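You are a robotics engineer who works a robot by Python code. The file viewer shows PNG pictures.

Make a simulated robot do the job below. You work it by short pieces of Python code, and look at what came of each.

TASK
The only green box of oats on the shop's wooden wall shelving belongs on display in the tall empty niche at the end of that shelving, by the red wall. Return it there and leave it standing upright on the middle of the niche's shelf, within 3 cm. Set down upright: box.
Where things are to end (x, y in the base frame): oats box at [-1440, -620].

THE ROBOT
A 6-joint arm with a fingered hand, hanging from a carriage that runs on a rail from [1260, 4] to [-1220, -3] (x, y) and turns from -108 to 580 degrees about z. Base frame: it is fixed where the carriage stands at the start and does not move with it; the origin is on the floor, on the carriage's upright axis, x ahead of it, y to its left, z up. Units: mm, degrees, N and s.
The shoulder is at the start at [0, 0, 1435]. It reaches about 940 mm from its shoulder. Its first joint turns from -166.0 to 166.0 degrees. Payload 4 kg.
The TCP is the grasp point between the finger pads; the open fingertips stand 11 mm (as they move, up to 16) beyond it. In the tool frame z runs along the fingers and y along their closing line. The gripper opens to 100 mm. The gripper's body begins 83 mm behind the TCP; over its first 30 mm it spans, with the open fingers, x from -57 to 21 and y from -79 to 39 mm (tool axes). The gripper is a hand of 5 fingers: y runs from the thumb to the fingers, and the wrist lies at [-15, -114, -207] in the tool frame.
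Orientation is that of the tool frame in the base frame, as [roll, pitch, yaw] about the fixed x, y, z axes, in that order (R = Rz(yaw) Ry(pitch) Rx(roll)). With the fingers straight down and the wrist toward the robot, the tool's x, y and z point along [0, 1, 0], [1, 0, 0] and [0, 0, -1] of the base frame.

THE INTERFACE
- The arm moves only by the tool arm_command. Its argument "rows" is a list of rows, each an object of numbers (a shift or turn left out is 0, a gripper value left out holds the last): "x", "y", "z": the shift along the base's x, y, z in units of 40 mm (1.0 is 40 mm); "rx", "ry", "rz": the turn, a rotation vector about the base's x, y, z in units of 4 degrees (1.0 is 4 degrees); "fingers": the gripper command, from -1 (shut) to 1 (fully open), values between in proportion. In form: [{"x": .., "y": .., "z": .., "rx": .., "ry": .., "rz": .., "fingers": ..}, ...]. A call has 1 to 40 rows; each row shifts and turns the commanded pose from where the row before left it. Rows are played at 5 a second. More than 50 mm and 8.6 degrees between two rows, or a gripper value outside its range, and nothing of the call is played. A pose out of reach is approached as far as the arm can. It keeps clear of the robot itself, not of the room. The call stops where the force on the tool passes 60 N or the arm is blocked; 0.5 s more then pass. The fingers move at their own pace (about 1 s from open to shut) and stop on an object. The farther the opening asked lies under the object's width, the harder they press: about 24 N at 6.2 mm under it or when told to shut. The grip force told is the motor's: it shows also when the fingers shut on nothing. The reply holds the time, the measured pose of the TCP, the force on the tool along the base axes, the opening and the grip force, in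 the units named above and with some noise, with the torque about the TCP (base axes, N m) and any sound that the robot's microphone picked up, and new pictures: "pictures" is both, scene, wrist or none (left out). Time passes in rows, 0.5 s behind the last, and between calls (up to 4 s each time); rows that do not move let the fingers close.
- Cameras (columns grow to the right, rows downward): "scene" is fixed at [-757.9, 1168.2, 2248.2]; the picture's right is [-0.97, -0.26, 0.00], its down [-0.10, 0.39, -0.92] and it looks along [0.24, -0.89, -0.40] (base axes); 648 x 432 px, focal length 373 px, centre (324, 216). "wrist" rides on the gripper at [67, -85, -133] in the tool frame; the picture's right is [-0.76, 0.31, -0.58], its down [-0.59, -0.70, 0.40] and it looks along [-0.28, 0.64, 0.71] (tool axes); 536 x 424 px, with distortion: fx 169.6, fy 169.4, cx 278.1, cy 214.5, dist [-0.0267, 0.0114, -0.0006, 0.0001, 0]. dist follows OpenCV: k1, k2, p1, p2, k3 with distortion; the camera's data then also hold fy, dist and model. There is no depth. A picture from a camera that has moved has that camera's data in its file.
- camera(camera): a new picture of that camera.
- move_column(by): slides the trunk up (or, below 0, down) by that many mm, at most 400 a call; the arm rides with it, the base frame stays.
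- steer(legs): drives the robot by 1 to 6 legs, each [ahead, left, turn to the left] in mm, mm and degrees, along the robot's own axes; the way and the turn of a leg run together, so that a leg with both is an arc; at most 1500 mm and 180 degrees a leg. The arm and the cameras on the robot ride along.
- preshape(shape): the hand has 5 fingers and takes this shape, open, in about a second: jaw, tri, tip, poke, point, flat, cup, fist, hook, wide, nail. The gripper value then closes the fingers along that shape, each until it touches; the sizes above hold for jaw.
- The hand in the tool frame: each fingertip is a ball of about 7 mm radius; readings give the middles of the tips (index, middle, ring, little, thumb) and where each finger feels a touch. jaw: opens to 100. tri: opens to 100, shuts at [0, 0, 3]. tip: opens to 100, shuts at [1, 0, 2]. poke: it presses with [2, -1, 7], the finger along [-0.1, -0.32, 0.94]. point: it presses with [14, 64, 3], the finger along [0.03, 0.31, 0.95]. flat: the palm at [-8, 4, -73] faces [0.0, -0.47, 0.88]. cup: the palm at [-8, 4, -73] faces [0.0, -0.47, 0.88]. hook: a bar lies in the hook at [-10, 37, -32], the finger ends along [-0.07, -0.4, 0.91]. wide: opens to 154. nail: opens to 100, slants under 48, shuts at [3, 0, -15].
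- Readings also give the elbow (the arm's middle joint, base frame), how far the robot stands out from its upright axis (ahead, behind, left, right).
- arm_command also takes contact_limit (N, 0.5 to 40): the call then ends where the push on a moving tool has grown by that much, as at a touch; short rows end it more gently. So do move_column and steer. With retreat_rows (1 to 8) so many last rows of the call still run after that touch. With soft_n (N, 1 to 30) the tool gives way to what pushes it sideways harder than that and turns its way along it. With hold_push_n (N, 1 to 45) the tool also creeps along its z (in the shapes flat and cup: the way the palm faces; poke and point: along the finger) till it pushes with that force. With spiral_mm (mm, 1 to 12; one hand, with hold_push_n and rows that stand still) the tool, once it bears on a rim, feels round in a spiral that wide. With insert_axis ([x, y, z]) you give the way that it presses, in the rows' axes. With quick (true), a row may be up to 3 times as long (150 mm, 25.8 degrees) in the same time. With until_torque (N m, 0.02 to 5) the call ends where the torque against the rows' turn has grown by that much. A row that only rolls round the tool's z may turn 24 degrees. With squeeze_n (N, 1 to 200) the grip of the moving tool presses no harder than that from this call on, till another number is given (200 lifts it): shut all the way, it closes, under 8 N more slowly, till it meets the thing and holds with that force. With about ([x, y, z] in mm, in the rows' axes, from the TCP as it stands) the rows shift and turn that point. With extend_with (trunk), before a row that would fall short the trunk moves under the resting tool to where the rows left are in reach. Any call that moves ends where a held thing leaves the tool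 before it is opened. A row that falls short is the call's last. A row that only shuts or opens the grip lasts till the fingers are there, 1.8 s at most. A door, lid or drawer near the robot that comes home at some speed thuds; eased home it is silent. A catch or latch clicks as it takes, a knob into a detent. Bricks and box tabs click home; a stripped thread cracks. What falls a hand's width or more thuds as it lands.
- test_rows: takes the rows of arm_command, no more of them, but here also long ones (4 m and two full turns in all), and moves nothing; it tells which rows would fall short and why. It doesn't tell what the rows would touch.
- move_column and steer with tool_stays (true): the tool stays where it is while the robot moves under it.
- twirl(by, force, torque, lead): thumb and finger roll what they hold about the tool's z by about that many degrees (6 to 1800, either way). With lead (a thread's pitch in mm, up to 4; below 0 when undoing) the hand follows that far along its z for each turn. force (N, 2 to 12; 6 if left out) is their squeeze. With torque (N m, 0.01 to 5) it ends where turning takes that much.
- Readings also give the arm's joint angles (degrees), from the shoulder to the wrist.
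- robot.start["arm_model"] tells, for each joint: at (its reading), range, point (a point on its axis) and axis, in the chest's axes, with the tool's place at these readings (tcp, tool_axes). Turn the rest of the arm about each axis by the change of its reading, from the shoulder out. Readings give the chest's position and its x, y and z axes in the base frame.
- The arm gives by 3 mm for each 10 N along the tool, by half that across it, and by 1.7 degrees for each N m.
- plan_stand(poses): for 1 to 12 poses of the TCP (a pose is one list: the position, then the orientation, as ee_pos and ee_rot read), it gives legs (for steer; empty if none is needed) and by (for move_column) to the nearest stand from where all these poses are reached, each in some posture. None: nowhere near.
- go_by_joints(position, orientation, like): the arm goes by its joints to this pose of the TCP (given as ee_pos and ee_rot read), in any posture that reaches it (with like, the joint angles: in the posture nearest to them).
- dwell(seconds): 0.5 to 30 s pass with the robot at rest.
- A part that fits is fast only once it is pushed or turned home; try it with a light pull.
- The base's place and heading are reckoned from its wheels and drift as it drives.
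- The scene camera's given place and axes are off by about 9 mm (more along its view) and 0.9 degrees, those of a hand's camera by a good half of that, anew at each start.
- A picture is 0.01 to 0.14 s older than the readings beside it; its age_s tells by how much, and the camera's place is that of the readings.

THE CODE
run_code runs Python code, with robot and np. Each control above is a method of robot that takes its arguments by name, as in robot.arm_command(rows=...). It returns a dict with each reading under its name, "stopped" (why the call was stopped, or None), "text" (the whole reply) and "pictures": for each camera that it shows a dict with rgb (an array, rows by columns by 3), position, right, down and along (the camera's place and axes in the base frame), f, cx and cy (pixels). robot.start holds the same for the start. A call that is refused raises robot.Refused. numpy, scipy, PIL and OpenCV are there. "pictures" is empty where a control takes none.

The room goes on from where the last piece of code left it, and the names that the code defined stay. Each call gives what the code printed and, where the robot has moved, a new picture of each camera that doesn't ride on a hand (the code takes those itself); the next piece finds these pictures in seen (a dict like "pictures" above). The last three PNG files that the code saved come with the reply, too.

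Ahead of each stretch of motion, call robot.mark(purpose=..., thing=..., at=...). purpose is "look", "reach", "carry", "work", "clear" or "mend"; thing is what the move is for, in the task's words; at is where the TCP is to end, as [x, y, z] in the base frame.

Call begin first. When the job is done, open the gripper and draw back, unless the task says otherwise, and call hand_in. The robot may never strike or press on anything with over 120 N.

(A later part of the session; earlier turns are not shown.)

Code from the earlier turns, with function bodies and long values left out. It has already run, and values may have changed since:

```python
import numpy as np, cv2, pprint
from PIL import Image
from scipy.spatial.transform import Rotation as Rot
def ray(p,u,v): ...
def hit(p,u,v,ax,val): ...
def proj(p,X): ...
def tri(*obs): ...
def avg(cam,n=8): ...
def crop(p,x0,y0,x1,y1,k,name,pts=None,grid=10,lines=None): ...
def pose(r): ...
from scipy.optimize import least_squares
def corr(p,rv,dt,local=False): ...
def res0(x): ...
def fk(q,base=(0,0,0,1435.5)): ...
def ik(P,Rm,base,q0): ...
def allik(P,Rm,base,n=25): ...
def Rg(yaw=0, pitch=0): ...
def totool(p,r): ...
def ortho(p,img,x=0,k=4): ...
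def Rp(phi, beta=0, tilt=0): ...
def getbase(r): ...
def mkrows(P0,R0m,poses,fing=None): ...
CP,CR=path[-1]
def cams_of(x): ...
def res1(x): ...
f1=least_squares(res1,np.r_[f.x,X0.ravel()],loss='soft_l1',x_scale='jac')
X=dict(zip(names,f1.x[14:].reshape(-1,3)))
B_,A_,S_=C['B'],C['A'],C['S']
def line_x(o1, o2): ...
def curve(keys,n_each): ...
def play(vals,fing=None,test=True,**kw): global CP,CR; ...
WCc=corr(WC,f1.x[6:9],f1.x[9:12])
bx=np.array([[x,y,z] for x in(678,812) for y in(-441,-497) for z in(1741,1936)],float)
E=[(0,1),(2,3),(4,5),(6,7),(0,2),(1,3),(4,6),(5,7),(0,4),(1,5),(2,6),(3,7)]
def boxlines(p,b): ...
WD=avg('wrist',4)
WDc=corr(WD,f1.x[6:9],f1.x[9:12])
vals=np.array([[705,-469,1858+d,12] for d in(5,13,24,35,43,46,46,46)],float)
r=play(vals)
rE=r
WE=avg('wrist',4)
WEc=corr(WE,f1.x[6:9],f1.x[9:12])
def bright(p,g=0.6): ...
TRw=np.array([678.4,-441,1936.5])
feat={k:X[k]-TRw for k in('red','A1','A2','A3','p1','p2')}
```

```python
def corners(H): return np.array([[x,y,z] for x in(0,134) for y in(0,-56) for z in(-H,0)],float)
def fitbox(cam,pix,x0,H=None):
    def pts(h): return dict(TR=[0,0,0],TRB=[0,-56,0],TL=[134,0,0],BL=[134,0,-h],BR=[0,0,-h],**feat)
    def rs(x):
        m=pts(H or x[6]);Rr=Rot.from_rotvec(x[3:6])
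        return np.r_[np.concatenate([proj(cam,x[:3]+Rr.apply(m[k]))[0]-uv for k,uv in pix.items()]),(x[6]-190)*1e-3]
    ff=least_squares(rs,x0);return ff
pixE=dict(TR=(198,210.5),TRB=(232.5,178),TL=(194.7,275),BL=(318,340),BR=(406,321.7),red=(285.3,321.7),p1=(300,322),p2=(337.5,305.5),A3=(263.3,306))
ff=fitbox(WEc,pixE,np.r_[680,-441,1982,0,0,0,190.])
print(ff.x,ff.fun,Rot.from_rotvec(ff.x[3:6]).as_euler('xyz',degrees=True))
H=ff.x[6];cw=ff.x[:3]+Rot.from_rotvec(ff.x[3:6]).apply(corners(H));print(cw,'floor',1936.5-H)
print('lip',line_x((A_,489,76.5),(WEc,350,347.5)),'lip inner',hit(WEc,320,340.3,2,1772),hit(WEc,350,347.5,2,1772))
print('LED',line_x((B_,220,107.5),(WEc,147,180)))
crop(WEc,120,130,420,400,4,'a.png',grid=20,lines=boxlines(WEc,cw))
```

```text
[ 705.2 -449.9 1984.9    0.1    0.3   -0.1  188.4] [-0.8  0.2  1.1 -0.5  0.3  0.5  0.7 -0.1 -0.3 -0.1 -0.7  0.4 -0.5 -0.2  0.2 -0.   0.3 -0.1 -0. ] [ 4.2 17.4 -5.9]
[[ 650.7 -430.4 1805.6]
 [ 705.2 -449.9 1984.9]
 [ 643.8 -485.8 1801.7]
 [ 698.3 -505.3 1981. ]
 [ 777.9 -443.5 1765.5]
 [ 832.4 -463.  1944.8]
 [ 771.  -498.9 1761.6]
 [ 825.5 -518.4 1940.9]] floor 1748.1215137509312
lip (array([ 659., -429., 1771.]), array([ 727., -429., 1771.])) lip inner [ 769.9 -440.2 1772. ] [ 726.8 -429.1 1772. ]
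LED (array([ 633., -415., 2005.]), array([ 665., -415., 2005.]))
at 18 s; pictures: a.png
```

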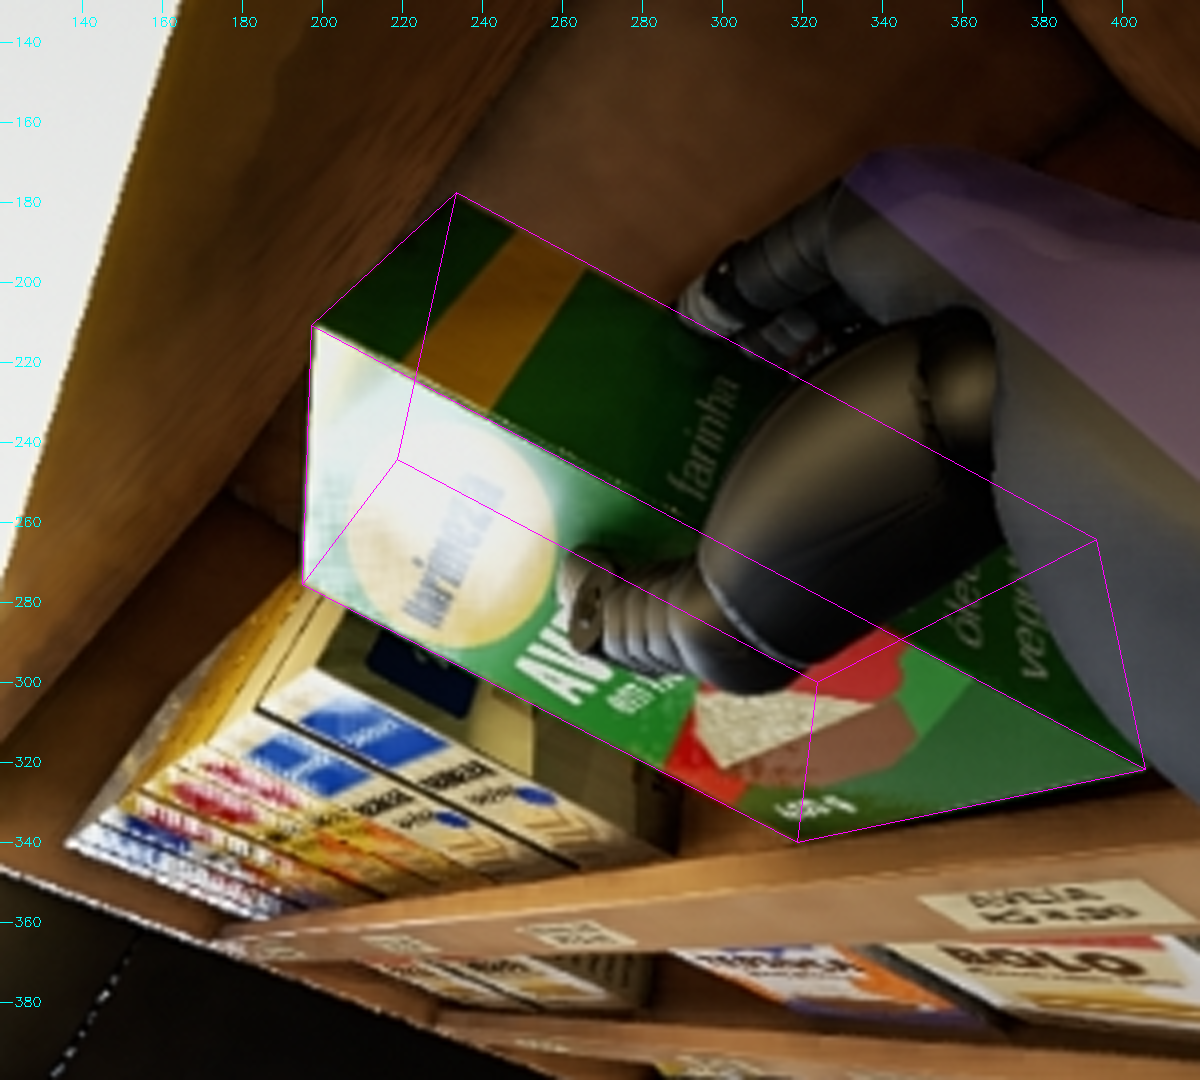

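```python
w=robot.camera(camera='wrist');print(w['text'])
WF=avg('wrist',4);WFc=corr(WF,f1.x[6:9],f1.x[9:12])
crop(WFc,120,130,420,400,4,'a.png',grid=20,lines=boxlines(WFc,cw))
P,R=pose(rE);print(R.inv().apply(cw-P),'centre',R.inv().apply(cw.mean(0)-P))
```

```text
taken
[[ -99.4  -26.7  -60.5]
 [  80.3  -18.2   -4.6]
 [-103.4   29.   -55.8]
 [  76.3   37.4    0.1]
 [-138.4  -40.2   67. ]
 [  41.3  -31.8  122.9]
 [-142.4   15.5   71.6]
 [  37.3   23.9  127.5]] centre [-31.1  -1.4  33.5]
at 18 s; pictures: a.png
```

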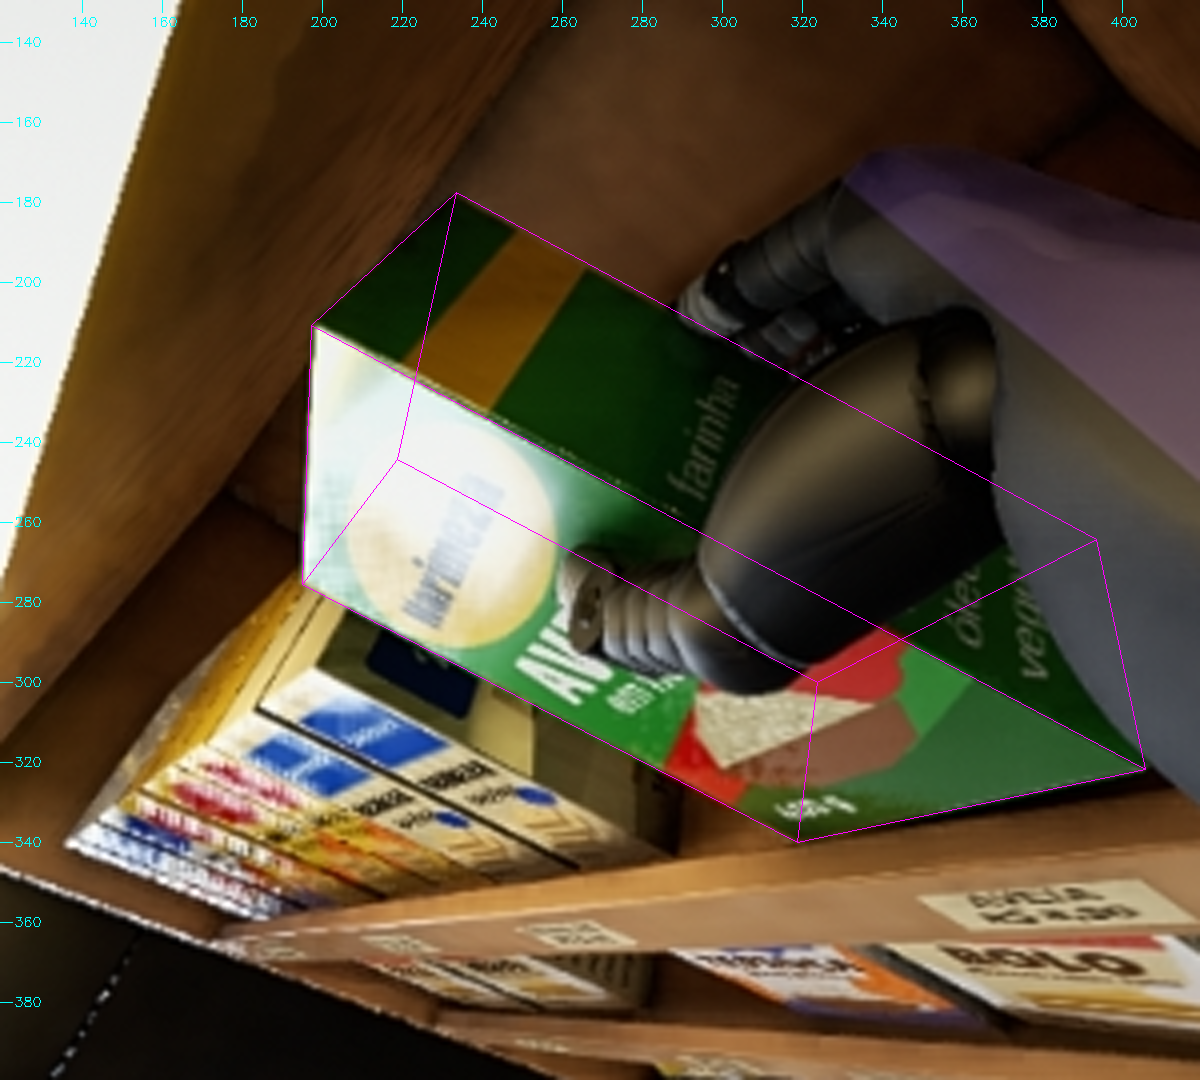

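```python
cT=R.inv().apply(cw-P)
vals=curve([[705,-469,1904,12,0],[705,-469,1912,12,14]],[5])
vals=np.vstack([vals,vals[-1]])
r=play(vals);rG=r
WG=avg('wrist',4);WGc=corr(WG,f1.x[6:9],f1.x[9:12])
P,R=pose(r);cw=P+R.apply(cT);print(cw)
crop(WGc,120,130,420,400,4,'a.png',grid=20,lines=boxlines(WGc,cw))
```

```text
time: 19.4
ee_pos: [704.5, -468.1, 1912.9]
ee_rot: [0.3, -76.1, 167.8]
force: [0.2, -0.9, -3.5]
torque: [0.04, 0.09, 0.0]
gripper_width: 55.7
grip_force: 24.2
shape: wide
fingertips: [[4.5, 40.8, 4.1], [-11.5, 33.0, 4.5], [-27.9, 33.1, 0.8], [-43.5, 54.2, -21.7], [1.4, -29.0, 2.5]]
touch: [[7.0, 33.3, -18.0], [-12.1, 30.2, 3.7], -, -, [1.5, -23.6, 4.0]]
joint angles: [29.9, 77.8, 0.0, 69.9, 26.8, -42.7, 75.5]
elbow: [378.6, -187.0, 1597.0]
joints allow a turn about the tool's z of: [40.0, -110.0]
trunk travel left (down, up): [-592.0, 8.0]
robot x, y, heading: [49.6, 1.6, 0.0]
stands out: [669.0, 97.0, 97.0, 528.0]
chest position: [54.9, -0.5, 1640.8]
chest axes: [[1.0, 0.0, -0.0003], [0.0, 1.0, 0.0002], [0.0003, -0.0002, 1.0]]
[[ 675.8 -435.  1801.9]
 [ 685.  -445.3 1989.7]
 [ 669.8 -490.6 1799.1]
 [ 678.9 -500.9 1987. ]
 [ 808.9 -449.2 1794.6]
 [ 818.1 -459.5 1982.5]
 [ 802.8 -504.8 1791.9]
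 [ 812.  -515.1 1979.7]]
at 19 s; pictures: scene, a.png
```

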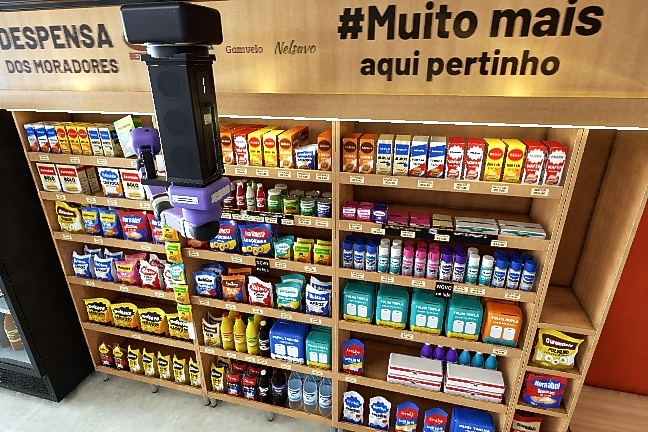

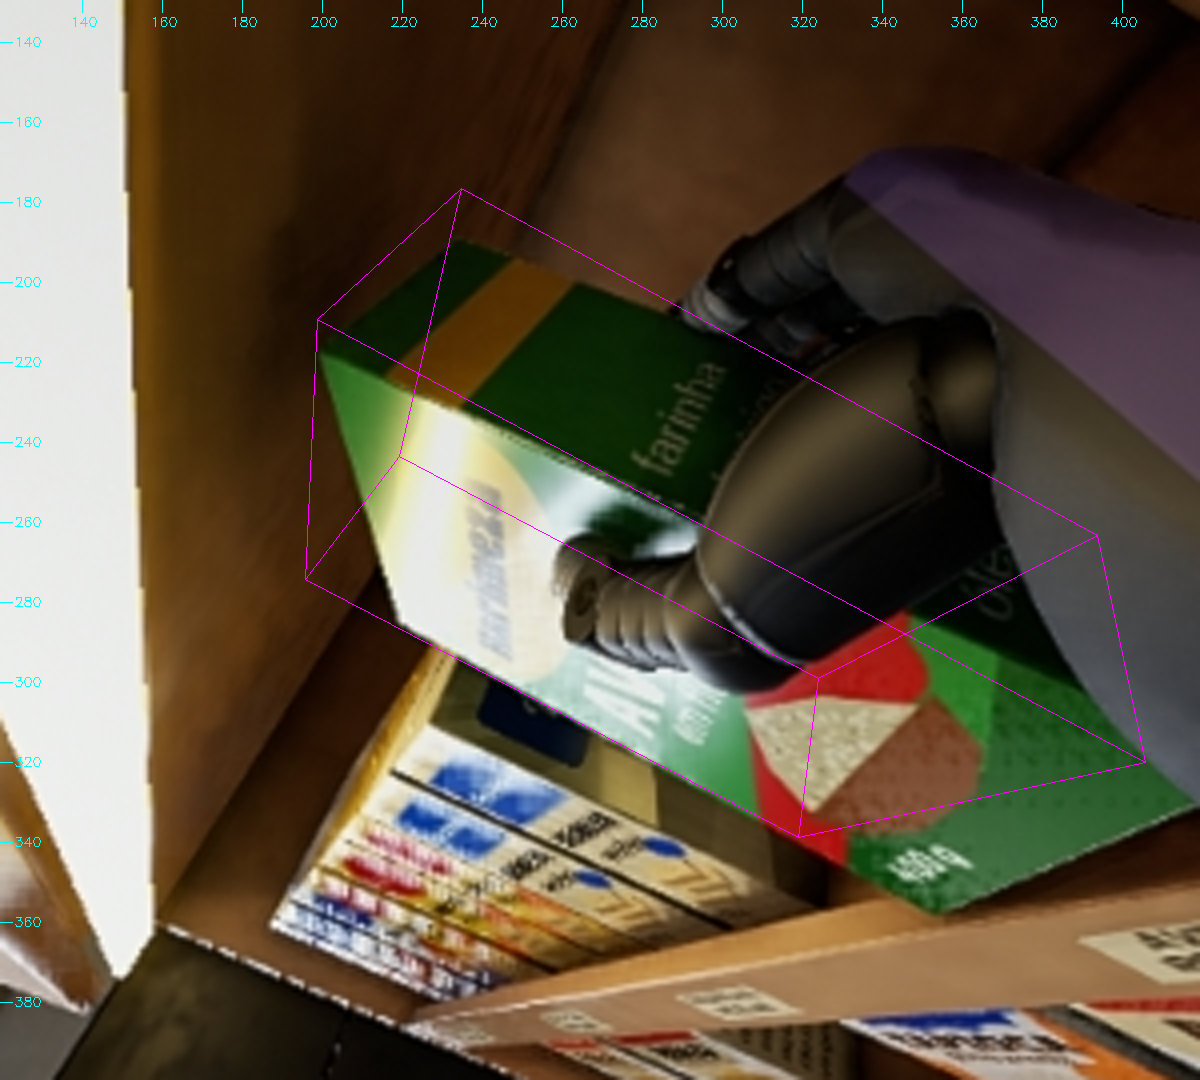

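```python
pixG=dict(TR=(198.5,217),TRB=(234,189),TL=(218.7,285),BL=(355,357.7),red=(308.5,334.5),p1=(322,332.3),p2=(349.5,305),A3=(281,320.5))
fg=fitbox(WGc,pixG,np.r_[705,-450,1985,0.07,0.3,-0.1,188.4],H=H)
print(fg.x,fg.fun,Rot.from_rotvec(fg.x[3:6]).as_euler('xyz',degrees=True))
cw=fg.x[:3]+Rot.from_rotvec(fg.x[3:6]).apply(corners(H));print(cw)
cT=R.inv().apply(cw-P);print(cT,cT.mean(0), 'lever',cw.mean(0)-P)
Rb=Rot.from_rotvec(fg.x[3:6])
for t in([7,33.3,-18],[-12.1,30.2,3.7],[1.5,-23.6,4]): print(Rb.inv().apply(P+R.apply(t)-fg.x[:3]))
WTg=totool(WGc,rG);print('thumb IP',hit(WTg,264.5,280.5,0,9),'index PIP',hit(WTg,302,198,0,13))
crop(bright(WGc),170,160,440,380,5,'a.png',grid=20,lines=boxlines(WGc,cw))
Image.fromarray(ortho(WTg,bright(WGc)['rgb'],1)).save('b.png')
```

```text
[ 705.5 -454.2 1993.2    0.2    0.3   -0.1  190. ] [-0.7  0.6  0.6 -0.4 -0.6  2.1 -1.9  1.2  0.7  0.9  0.7  1.  -0.1 -0.1  1.5 -5.   0. ] [ 9.  19.6 -4.1]
[[ 645.4 -420.5 1817.9]
 [ 705.5 -454.2 1993.2]
 [ 638.5 -475.5 1809.7]
 [ 698.6 -509.2 1985. ]
 [ 771.3 -429.5 1773. ]
 [ 831.4 -463.2 1948.3]
 [ 764.5 -484.5 1764.8]
 [ 824.6 -518.2 1940.1]]
[[ -75.9  -34.5  -88.5]
 [  78.4  -13.7   17.5]
 [ -85.1   20.7  -86. ]
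 [  69.3   41.5   20. ]
 [-149.5  -51.7   22.1]
 [   4.8  -30.9  128.1]
 [-158.7    3.5   24.6]
 [  -4.3   24.3  130.6]] [-40.1  -5.1  21.1] lever [ 30.5  -1.3 -33.9]
[  3.9 -56.4 -73.3]
[ 32.7 -57.4 -77.1]
[ 32.4  -2.2 -71.7]
thumb IP [  9.  -41.3 -12.5] index PIP [ 13.   40.3 -33. ]
at 19 s; pictures: a.png, b.png
```

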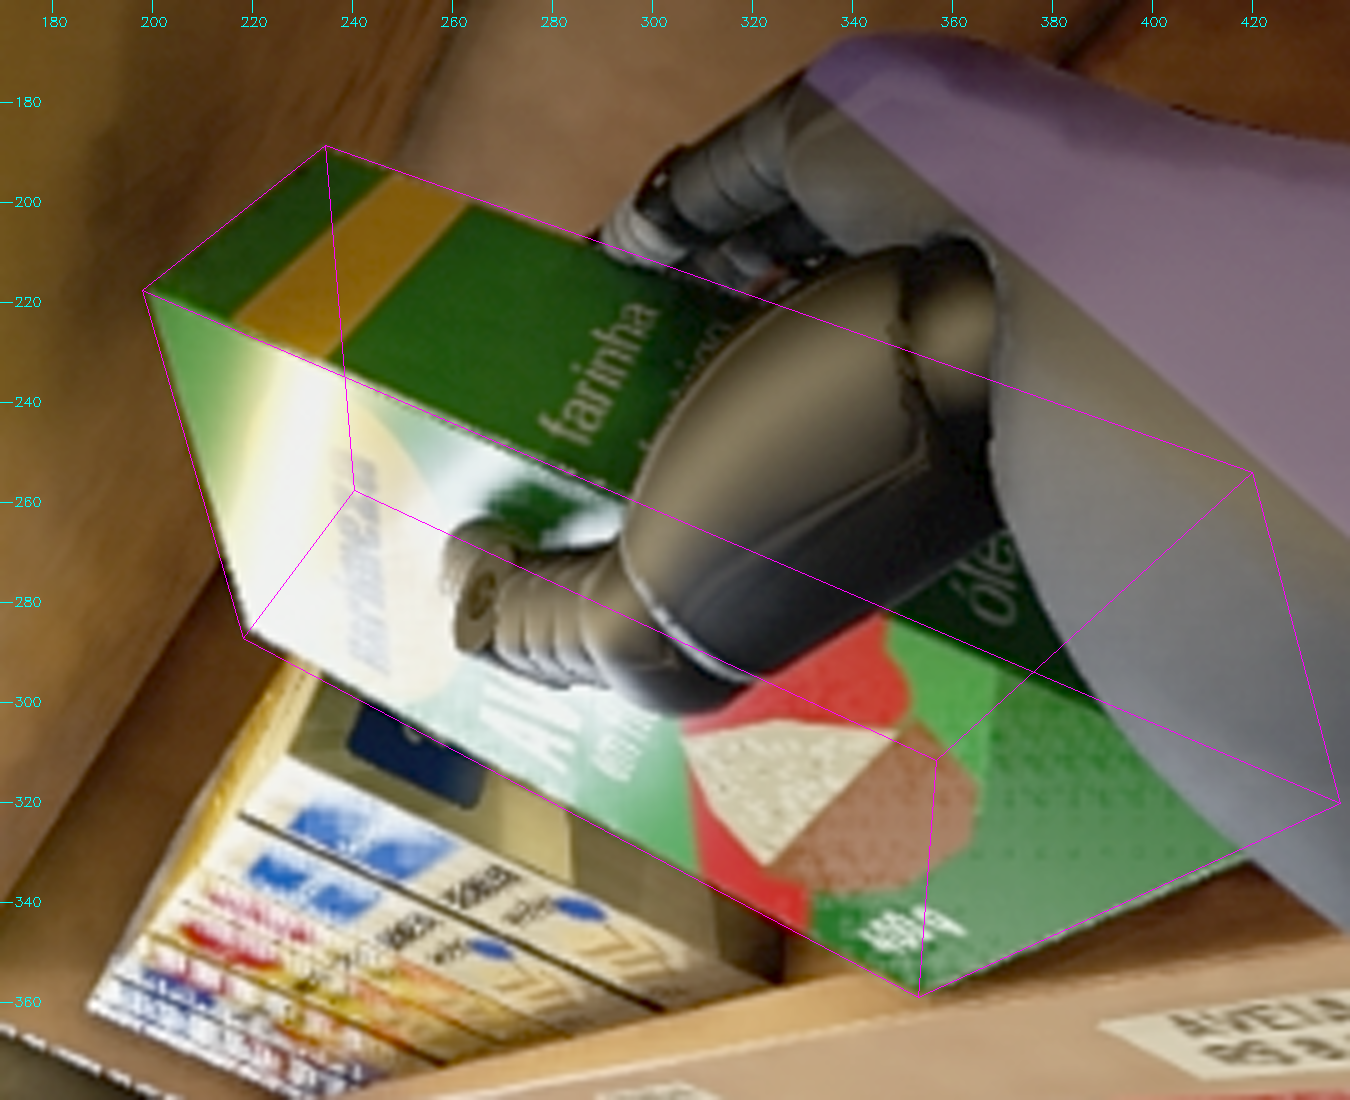

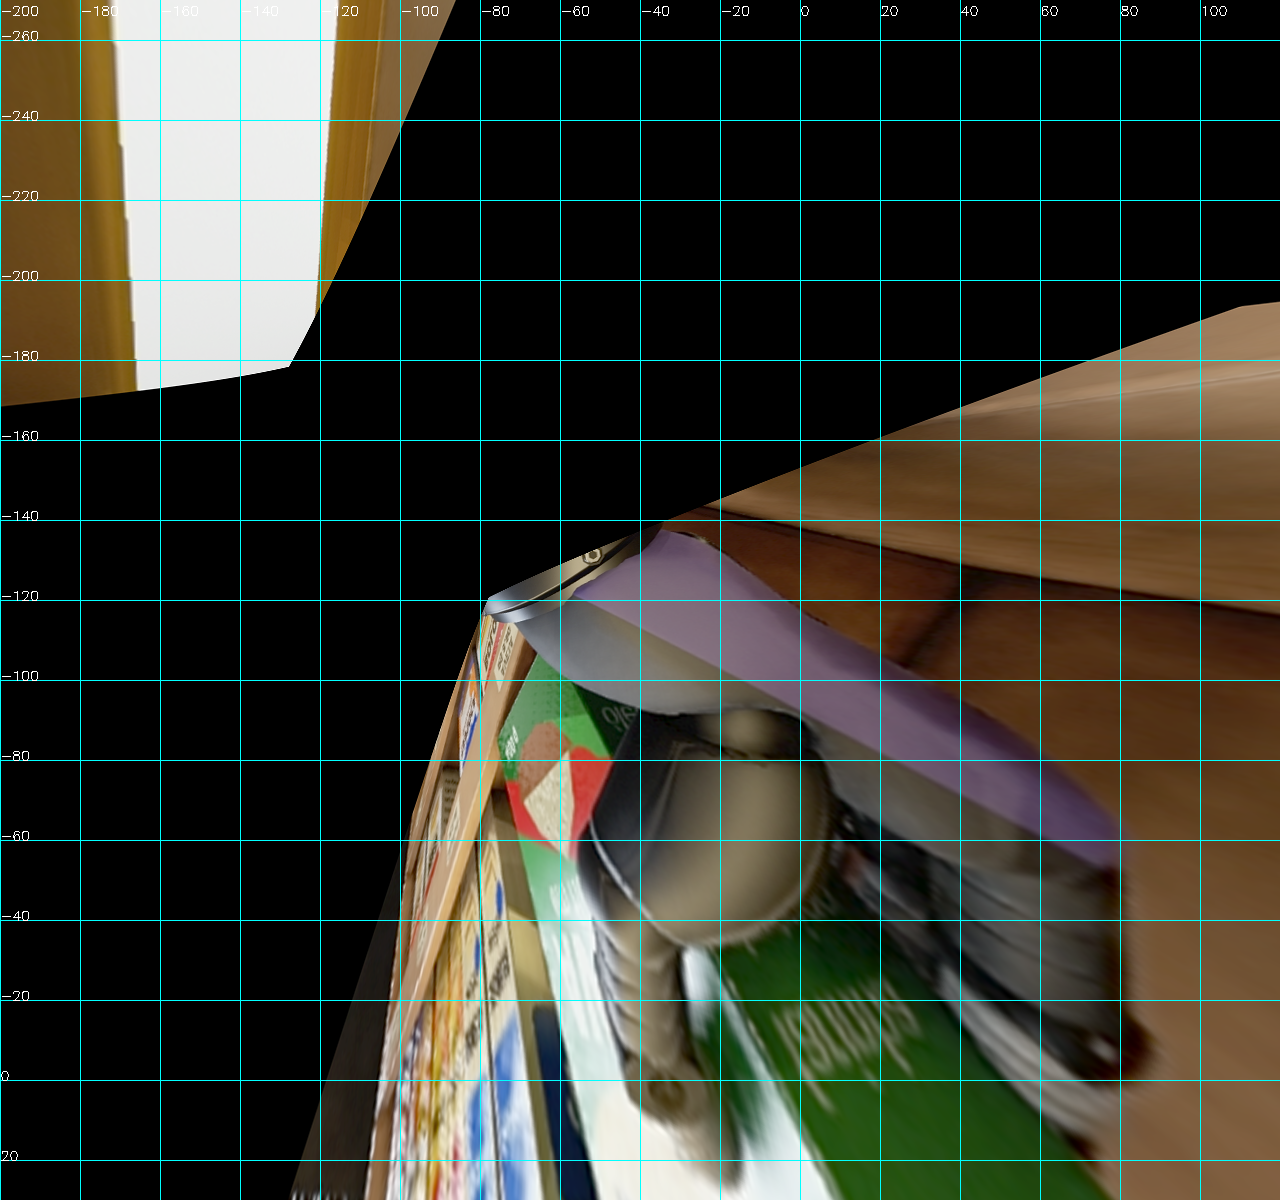

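```python
def Rp(phi,beta=0,roll=0):
    B=np.array([[0,0,1],[0,-1,0],[1,0,0]],float).T
    return (Rot.from_euler('z',-phi,degrees=True)*Rot.from_euler('x',roll,degrees=True)*Rot.from_euler('y',-beta,degrees=True)).as_matrix()@B
pinT=np.array([-5.3,3.3,3.9]);pinB=Rb.inv().apply(P+R.apply(pinT)-fg.x[:3]);print(pinB)
RbT=R.inv()*Rb
hand=np.array([[x,y,z] for x in(-58,23) for y,z in((39,-83),(10,-104),(-35,-132))]+[[-15+35*np.cos(a),-72+28*np.sin(a),-151-21*np.sin(a)] for a in np.arange(0,6.28,0.785)]+[[-58,60,-25],[-58,-53,-120],[68.6,-84.8,-134.8]])
def gapto(Pw):
    # least distance to the post, lip and header
    def d(lo,hi): return np.linalg.norm(np.maximum(0,np.maximum(np.array(lo)-Pw,Pw-np.array(hi))),axis=1).min().round()
    return dict(post=d([520,-850,0],[557,-425,2100]),lip=d([500,-440,1720],[1450,-425,1772]),hdr=d([0,-900,2006],[1450,-365,2300]),nb=d([859,-800,1748],[1400,-450,1922]))
def dense(c):
    return np.vstack([c[i]+(c[j]-c[i])*t for i,j in E for t in np.linspace(0,1,12)])
air=curve([[705,-469,1912,12,14,0],[709,-476,1916,16,14,-3],[718,-490,1908,24,14,-8.3],[719,-492,1891,25,14,-8.3]],[2,3,3])
for v in air:
    Rm=Rp(*v[3:]);c=v[:3]+cT@Rm.T;print(v,'box',gapto(dense(c)),'low',c[[4,6],2],'hand',gapto(v[:3]+hand@Rm.T))
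print(c,(Rot.from_matrix(Rm)*RbT).as_euler('xyz',degrees=True))
```

```text
[ 32.6 -29.8 -74.4]
[ 706.8 -472.3 1915.    13.9   14.    -1.4] box {'post': np.float64(83.0), 'lip': np.float64(2.0), 'hdr': np.float64(11.0), 'nb': np.float64(33.0)} low [1774.  1767.1] hand {'post': np.float64(33.0), 'lip': np.float64(55.0), 'hdr': np.float64(60.0), 'nb': np.float64(177.0)}
[ 709. -476. 1916.   16.   14.   -3.] box {'post': np.float64(84.0), 'lip': np.float64(9.0), 'hdr': np.float64(10.0), 'nb': np.float64(30.0)} low [1773.7 1768.4] hand {'post': np.float64(34.0), 'lip': np.float64(55.0), 'hdr': np.float64(62.0), 'nb': np.float64(177.0)}
[ 712.3 -481.1 1914.7   18.9   14.    -5.1] box {'post': np.float64(86.0), 'lip': np.float64(19.0), 'hdr': np.float64(12.0), 'nb': np.float64(26.0)} low [1770.9 1767.6] hand {'post': np.float64(36.0), 'lip': np.float64(52.0), 'hdr': np.float64(67.0), 'nb': np.float64(178.0)}
[ 715.9 -486.7 1911.7   22.2   14.    -7.3] box {'post': np.float64(88.0), 'lip': np.float64(26.0), 'hdr': np.float64(16.0), 'nb': np.float64(22.0)} low [1766.5 1765.3] hand {'post': np.float64(40.0), 'lip': np.float64(48.0), 'hdr': np.float64(73.0), 'nb': np.float64(178.0)}
[ 718.  -490.  1908.    24.    14.    -8.3] box {'post': np.float64(89.0), 'lip': np.float64(28.0), 'hdr': np.float64(20.0), 'nb': np.float64(20.0)} low [1762.3 1762. ] hand {'post': np.float64(43.0), 'lip': np.float64(44.0), 'hdr': np.float64(78.0), 'nb': np.float64(178.0)}
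[ 718.5 -491.  1903.6   24.5   14.    -8.3] box {'post': np.float64(90.0), 'lip': np.float64(25.0), 'hdr': np.float64(25.0), 'nb': np.float64(18.0)} low [1757.8 1757.6] hand {'post': np.float64(44.0), 'lip': np.float64(39.0), 'hdr': np.float64(83.0), 'nb': np.float64(178.0)}
[ 718.9 -491.7 1897.8   24.9   14.    -8.3] box {'post': np.float64(90.0), 'lip': np.float64(22.0), 'hdr': np.float64(31.0), 'nb': np.float64(15.0)} low [1752.  1751.8] hand {'post': np.float64(45.0), 'lip': np.float64(33.0), 'hdr': np.float64(88.0), 'nb': np.float64(178.0)}
[ 719.  -492.  1891.    25.    14.    -8.3] box {'post': np.float64(90.0), 'lip': np.float64(17.0), 'hdr': np.float64(37.0), 'nb': np.float64(13.0)} low [1745.3 1745. ] hand {'post': np.float64(45.0), 'lip': np.float64(27.0), 'hdr': np.float64(95.0), 'nb': np.float64(178.0)}
[[ 666.4 -445.  1791.9]
 [ 727.8 -468.4 1968.5]
 [ 647.1 -497.6 1791.7]
 [ 708.4 -520.9 1968.3]
 [ 784.4 -488.3 1745.3]
 [ 845.7 -511.7 1921.8]
 [ 765.  -540.8 1745. ]
 [ 826.3 -564.2 1921.6]] [  0.2  20.4 -20.2]
at 19 s; pictures: none, as the robot has not moved
```

```python
robot.mark(purpose='mend',thing='green box of oats',at=[680,-484,1865])
air=curve([[705,-469,1912,12,14,0],[709,-478,1916,16,14,-3],[718,-496,1908,24,14,-8.3],[719,-499,1894,25,14,-8.3]],[2,3,3])
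air=np.vstack([air,air[-1],air[-1]])
r=play(air);rH=r
WH=avg('wrist',4);WHc=corr(WH,f1.x[6:9],f1.x[9:12])
P,R=pose(r);cw=P+R.apply(cT);print(cw)
crop(bright(WHc),170,160,460,400,5,'a.png',grid=10,lines=boxlines(WHc,cw))
```

```text
time: 21.8
ee_pos: [717.4, -498.5, 1894.0]
ee_rot: [31.1, -73.6, 125.3]
force: [-1.2, 0.0, -0.8]
mean force: [-1.16, -0.12, -0.59]
torque: [0.07, 0.11, 0.03]
gripper_width: 57.0
grip_force: 23.7
shape: wide
fingertips: [[6.7, 40.8, 4.6], [-11.3, 33.0, 4.0], [-27.0, 32.9, 0.7], [-42.1, 55.5, -22.3], [1.1, -29.3, 3.0]]
touch: [[7.4, 32.4, -18.3], [-10.0, 29.2, 3.5], [-27.8, 26.6, 0.3], -, [-0.2, -23.7, 2.8]]
joint angles: [27.2, 80.2, 0.0, 56.1, 35.3, -22.5, 65.9]
elbow: [386.0, -169.9, 1609.9]
joints allow a turn about the tool's z of: [70.0, -100.0]
trunk travel left (down, up): [-592.0, 8.0]
robot x, y, heading: [49.6, 1.6, 0.0]
stands out: [688.0, 95.0, 95.0, 559.0]
chest position: [55.0, -0.6, 1640.8]
chest axes: [[1.0, 0.0, -0.0001], [0.0, 1.0, 0.0], [0.0001, 0.0, 1.0]]
[[ 664.7 -452.1 1794.8]
 [ 725.9 -474.6 1971.5]
 [ 645.7 -504.8 1794.6]
 [ 706.9 -527.3 1971.3]
 [ 783.  -494.7 1748.4]
 [ 844.2 -517.3 1925.1]
 [ 763.9 -547.4 1748.2]
 [ 825.1 -569.9 1925. ]]
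at 22 s; pictures: scene, a.png
```

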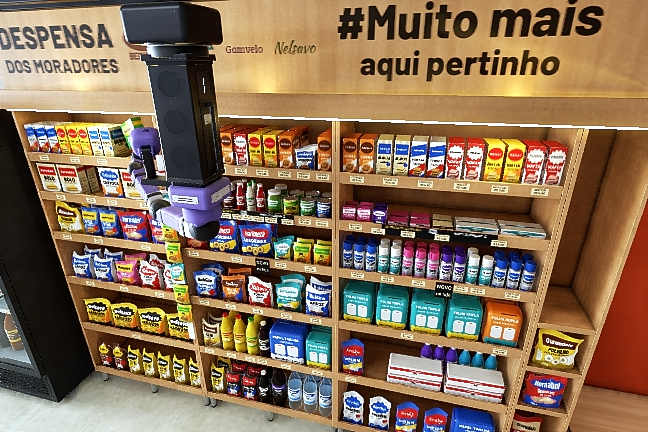

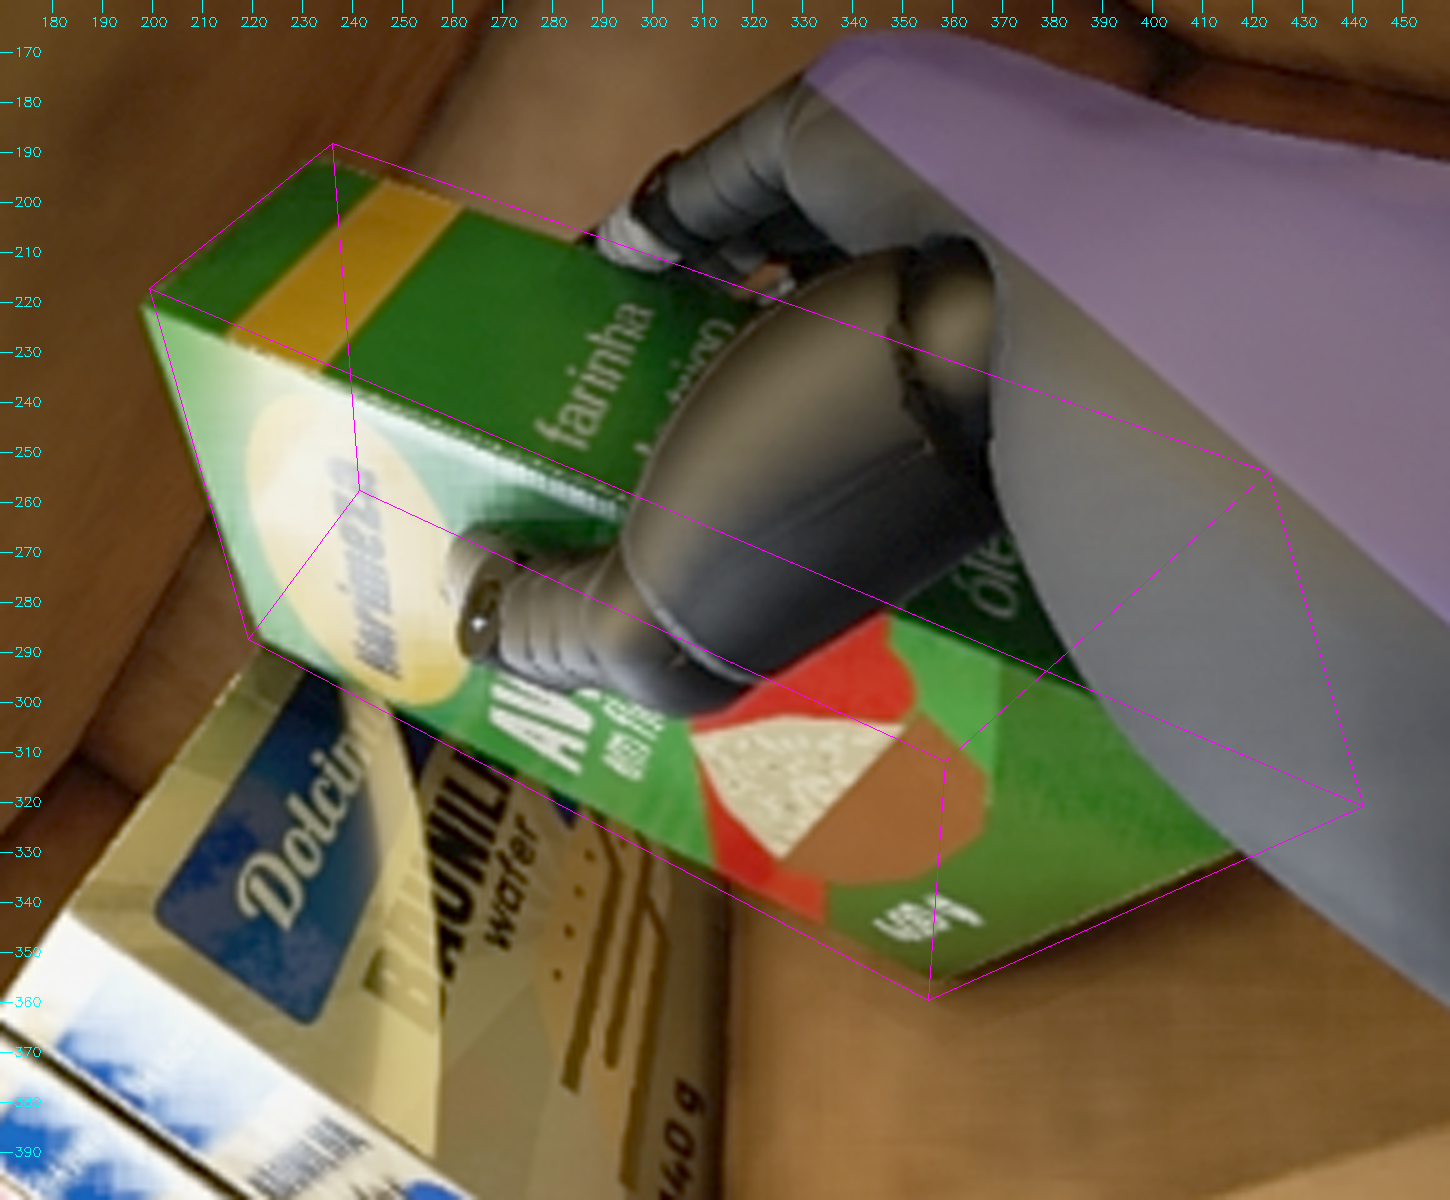

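```python
pixH=dict(TR=(197.3,220.3),TRB=(233.5,190.5),TL=(220.5,287),BL=(357.5,356),red=(312.5,333.7),p1=(325.5,331.3),p2=(350.5,304.5),A3=(284.7,314.3))
fh=fitbox(WHc,pixH,np.r_[726,-474,1971,0.07,0.35,-0.35,188.4],H=H)
Rb=Rot.from_rotvec(fh.x[3:6]);print(fh.fun,Rb.as_euler('xyz',degrees=True))
cw=fh.x[:3]+Rb.apply(corners(H));print(cw)
e=Rb.as_euler('xyz',degrees=True);piv=cw[[4,6]].mean(0)
pinW=P+R.apply(pinT);ax=Rot.from_euler('z',e[2],degrees=True).apply([0,1,0])
arc=[]
for t in np.linspace(0,1,11)[1:]:
    s_=0.5*t+0.5*(3*t*t-2*t**3)
    Rr=Rot.from_rotvec(-ax*np.radians(e[1]-0.7)*s_)
    ang=[25,14-10*s_,-8.3+e[0]*(-s_)]
    Rm=Rp(*ang);tcp=piv+Rr.apply(pinW-piv)-Rm@pinT+(CP-P)
    arc.append(np.r_[tcp,ang]);c=piv+Rr.apply(cw-piv)
    print(arc[-1],gapto(dense(c)),gapto(tcp+hand@Rm.T))
print(c)
```

```text
[-0.2  0.2 -0.1 -0.7  0.7  0.5 -0.8  0.2 -0.  -0.1  0.1  0.3  0.  -0.3  0.5  0.2  0. ] [ -1.   21.6 -21.6]
[[ 664.7 -451.9 1796.9]
 [ 730.4 -474.5 1972. ]
 [ 644.4 -504.1 1797.8]
 [ 710.1 -526.7 1972.9]
 [ 780.5 -497.7 1747.5]
 [ 846.2 -520.3 1922.6]
 [ 760.2 -549.9 1748.4]
 [ 825.9 -572.5 1923.5]]
[ 716.  -497.8 1892.8   25.    13.4   -8.2] {'post': np.float64(86.0), 'lip': np.float64(24.0), 'hdr': np.float64(34.0), 'nb': np.float64(17.0)} {'post': np.float64(39.0), 'lip': np.float64(30.0), 'hdr': np.float64(91.0), 'nb': np.float64(182.0)}
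[ 711.9 -496.2 1891.    25.    12.5   -8.2] {'post': np.float64(85.0), 'lip': np.float64(21.0), 'hdr': np.float64(37.0), 'nb': np.float64(22.0)} {'post': np.float64(38.0), 'lip': np.float64(30.0), 'hdr': np.float64(90.0), 'nb': np.float64(187.0)}
[ 707.  -494.2 1888.6   25.    11.4   -8.1] {'post': np.float64(84.0), 'lip': np.float64(17.0), 'hdr': np.float64(39.0), 'nb': np.float64(29.0)} {'post': np.float64(37.0), 'lip': np.float64(30.0), 'hdr': np.float64(90.0), 'nb': np.float64(193.0)}
[ 701.7 -492.1 1885.7   25.    10.2   -7.9] {'post': np.float64(82.0), 'lip': np.float64(12.0), 'hdr': np.float64(43.0), 'nb': np.float64(37.0)} {'post': np.float64(38.0), 'lip': np.float64(29.0), 'hdr': np.float64(90.0), 'nb': np.float64(199.0)}
[ 696.2 -489.9 1882.4   25.     9.    -7.8] {'post': np.float64(81.0), 'lip': np.float64(9.0), 'hdr': np.float64(47.0), 'nb': np.float64(45.0)} {'post': np.float64(39.0), 'lip': np.float64(30.0), 'hdr': np.float64(91.0), 'nb': np.float64(206.0)}
[ 690.9 -487.8 1878.8   25.     7.8   -7.7] {'post': np.float64(80.0), 'lip': np.float64(9.0), 'hdr': np.float64(51.0), 'nb': np.float64(52.0)} {'post': np.float64(34.0), 'lip': np.float64(30.0), 'hdr': np.float64(91.0), 'nb': np.float64(212.0)}
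[ 686.  -485.9 1875.1   25.     6.6   -7.6] {'post': np.float64(79.0), 'lip': np.float64(9.0), 'hdr': np.float64(56.0), 'nb': np.float64(60.0)} {'post': np.float64(29.0), 'lip': np.float64(30.0), 'hdr': np.float64(92.0), 'nb': np.float64(218.0)}
[ 681.7 -484.2 1871.6   25.     5.5   -7.5] {'post': np.float64(79.0), 'lip': np.float64(9.0), 'hdr': np.float64(61.0), 'nb': np.float64(67.0)} {'post': np.float64(25.0), 'lip': np.float64(30.0), 'hdr': np.float64(93.0), 'nb': np.float64(223.0)}
[ 678.3 -482.9 1868.6   25.     4.6   -7.4] {'post': np.float64(79.0), 'lip': np.float64(8.0), 'hdr': np.float64(65.0), 'nb': np.float64(72.0)} {'post': np.float64(22.0), 'lip': np.float64(31.0), 'hdr': np.float64(94.0), 'nb': np.float64(227.0)}
[ 675.8 -481.9 1866.3   25.     4.    -7.3] {'post': np.float64(78.0), 'lip': np.float64(8.0), 'hdr': np.float64(68.0), 'nb': np.float64(75.0)} {'post': np.float64(20.0), 'lip': np.float64(31.0), 'hdr': np.float64(95.0), 'nb': np.float64(230.0)}
[[ 656.1 -448.5 1749.1]
 [ 659.4 -446.4 1937.5]
 [ 635.5 -500.5 1750.1]
 [ 638.8 -498.5 1938.4]
 [ 780.7 -497.8 1747.5]
 [ 784.  -495.7 1935.8]
 [ 760.1 -549.8 1748.4]
 [ 763.4 -547.8 1936.8]]
at 22 s; pictures: none, as the robot has not moved
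```

```python
arc=np.array(arc);r=play(np.vstack([arc,arc[-1],arc[-1]]));rI=r
WI=avg('wrist',4);WIc=corr(WI,f1.x[6:9],f1.x[9:12])
crop(bright(WIc),140,140,430,380,5,'a.png',grid=10,lines=boxlines(WIc,c))
```

```text
time: 24.7
ee_pos: [674.0, -481.5, 1866.2]
ee_rot: [60.4, -81.9, 95.2]
force: [-0.3, 0.8, -0.3]
mean force: [-0.39, 0.94, -0.32]
torque: [0.05, -0.22, 0.07]
gripper_width: 57.8
grip_force: 24.5
shape: wide
fingertips: [[6.7, 40.8, 4.6], [-10.4, 33.0, 4.5], [-27.3, 33.0, 0.5], [-42.9, 53.4, -21.9], [1.1, -29.3, 3.0]]
touch: [[7.2, 31.2, -22.1], [-9.7, 28.5, 5.3], [-27.5, 27.3, 0.9], -, [0.2, -23.5, 2.7]]
joint angles: [25.9, 75.8, 0.0, 72.7, 46.9, -38.5, 47.8]
elbow: [385.9, -161.1, 1585.6]
joints allow a turn about the tool's z of: [80.0, -150.0]
trunk travel left (down, up): [-592.0, 8.0]
robot x, y, heading: [49.6, 1.6, 0.0]
stands out: [646.0, 95.0, 95.0, 537.0]
chest position: [55.1, -0.6, 1640.8]
chest axes: [[1.0, 0.0, 0.0], [0.0, 1.0, 0.0], [0.0, 0.0, 1.0]]
at 25 s; pictures: scene, a.png
```

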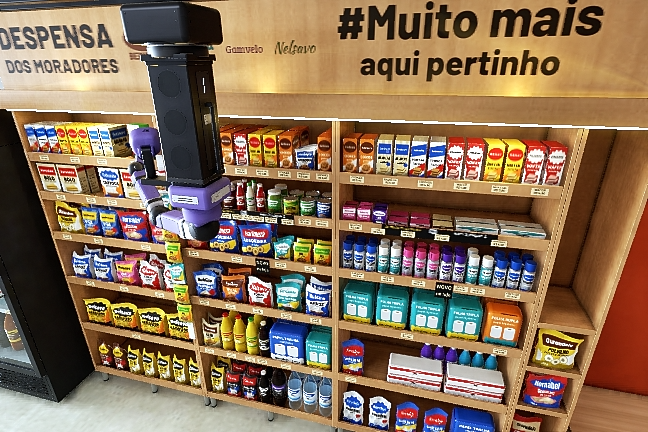

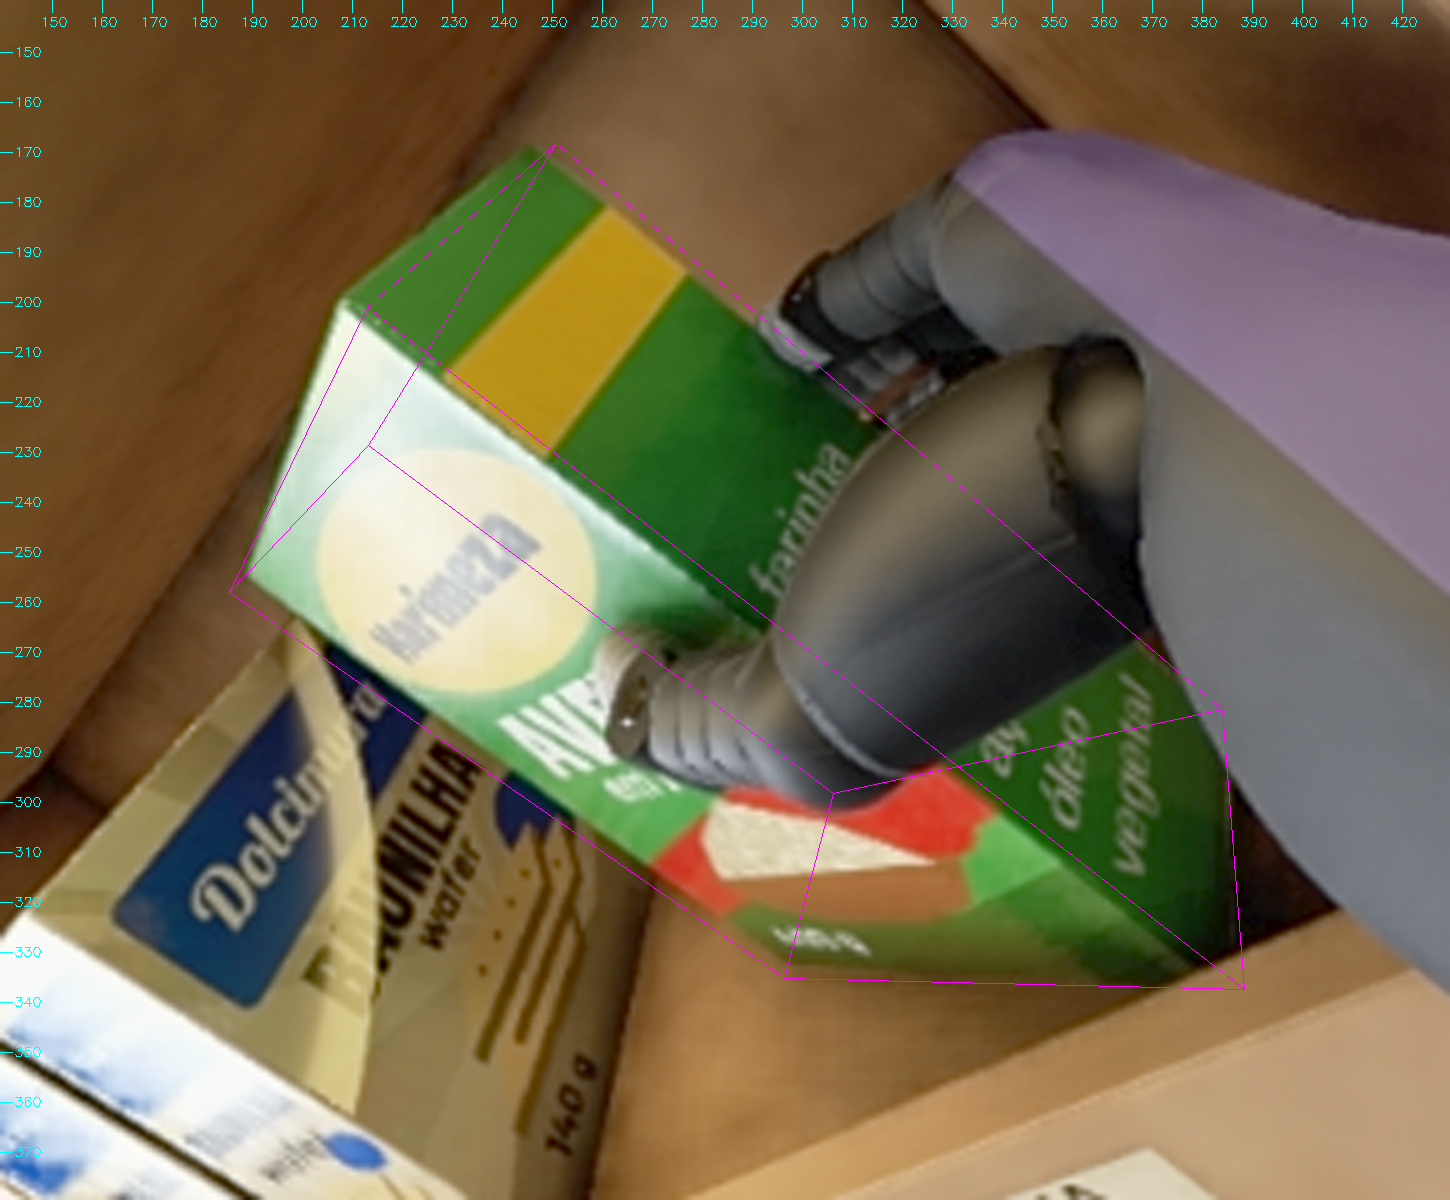

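```python
pixI=dict(TR=(207.3,199.3),TRB=(245.5,168.7),TL=(188.5,254.7),BL=(297.5,334.5),red=(269.5,312.3),p1=(283.3,315.5),p2=(327,312),A3=(251.5,295.3))
fi=fitbox(WIc,pixI,np.r_[660,-446,1937,0.0,0.0,-0.37,188.4],H=H)
Rb=Rot.from_rotvec(fi.x[3:6]);print(fi.fun,Rb.as_euler('xyz',degrees=True))
cw=fi.x[:3]+Rb.apply(corners(H));print(cw)
P,R=pose(rI);print(R.inv().apply(cw-P))
for t in([7.2,31.2,-22.1],[-9.7,28.5,5.3],[-27.5,27.3,.9],[0.2,-23.5,2.7],[0,0,0]): print(Rb.inv().apply(P+R.apply(t)-fi.x[:3]))
```

```text
[-0.6  0.3  1.2 -1.1  0.3  0.7 -0.  -0.9 -0.6  0.7  0.4  0.5 -1.1 -0.5  0.7  0.5  0. ] [  0.4   3.1 -23.7]
[[ 656.  -445.4 1754.5]
 [ 664.7 -450.6 1942.6]
 [ 633.5 -496.6 1754.1]
 [ 642.2 -501.9 1942.2]
 [ 778.5 -499.1 1747.3]
 [ 787.2 -504.4 1935.4]
 [ 756.  -550.4 1746.9]
 [ 764.7 -555.7 1935.1]]
[[-105.3  -38.8  -38.9]
 [  80.1  -14.6  -15.8]
 [-112.6   16.7  -38.5]
 [  72.8   40.9  -15.4]
 [-121.5  -41.9   94.1]
 [  63.9  -17.7  117.2]
 [-128.8   13.6   94.5]
 [  56.6   37.8  117.6]]
[  1.5 -54.9 -66.6]
[ 30.7 -54.6 -80.2]
[ 28.6 -55.7 -98.4]
[ 28.2  -1.8 -77.5]
[ 25.  -25.1 -75. ]
at 25 s; pictures: none, as the robot has not moved
```

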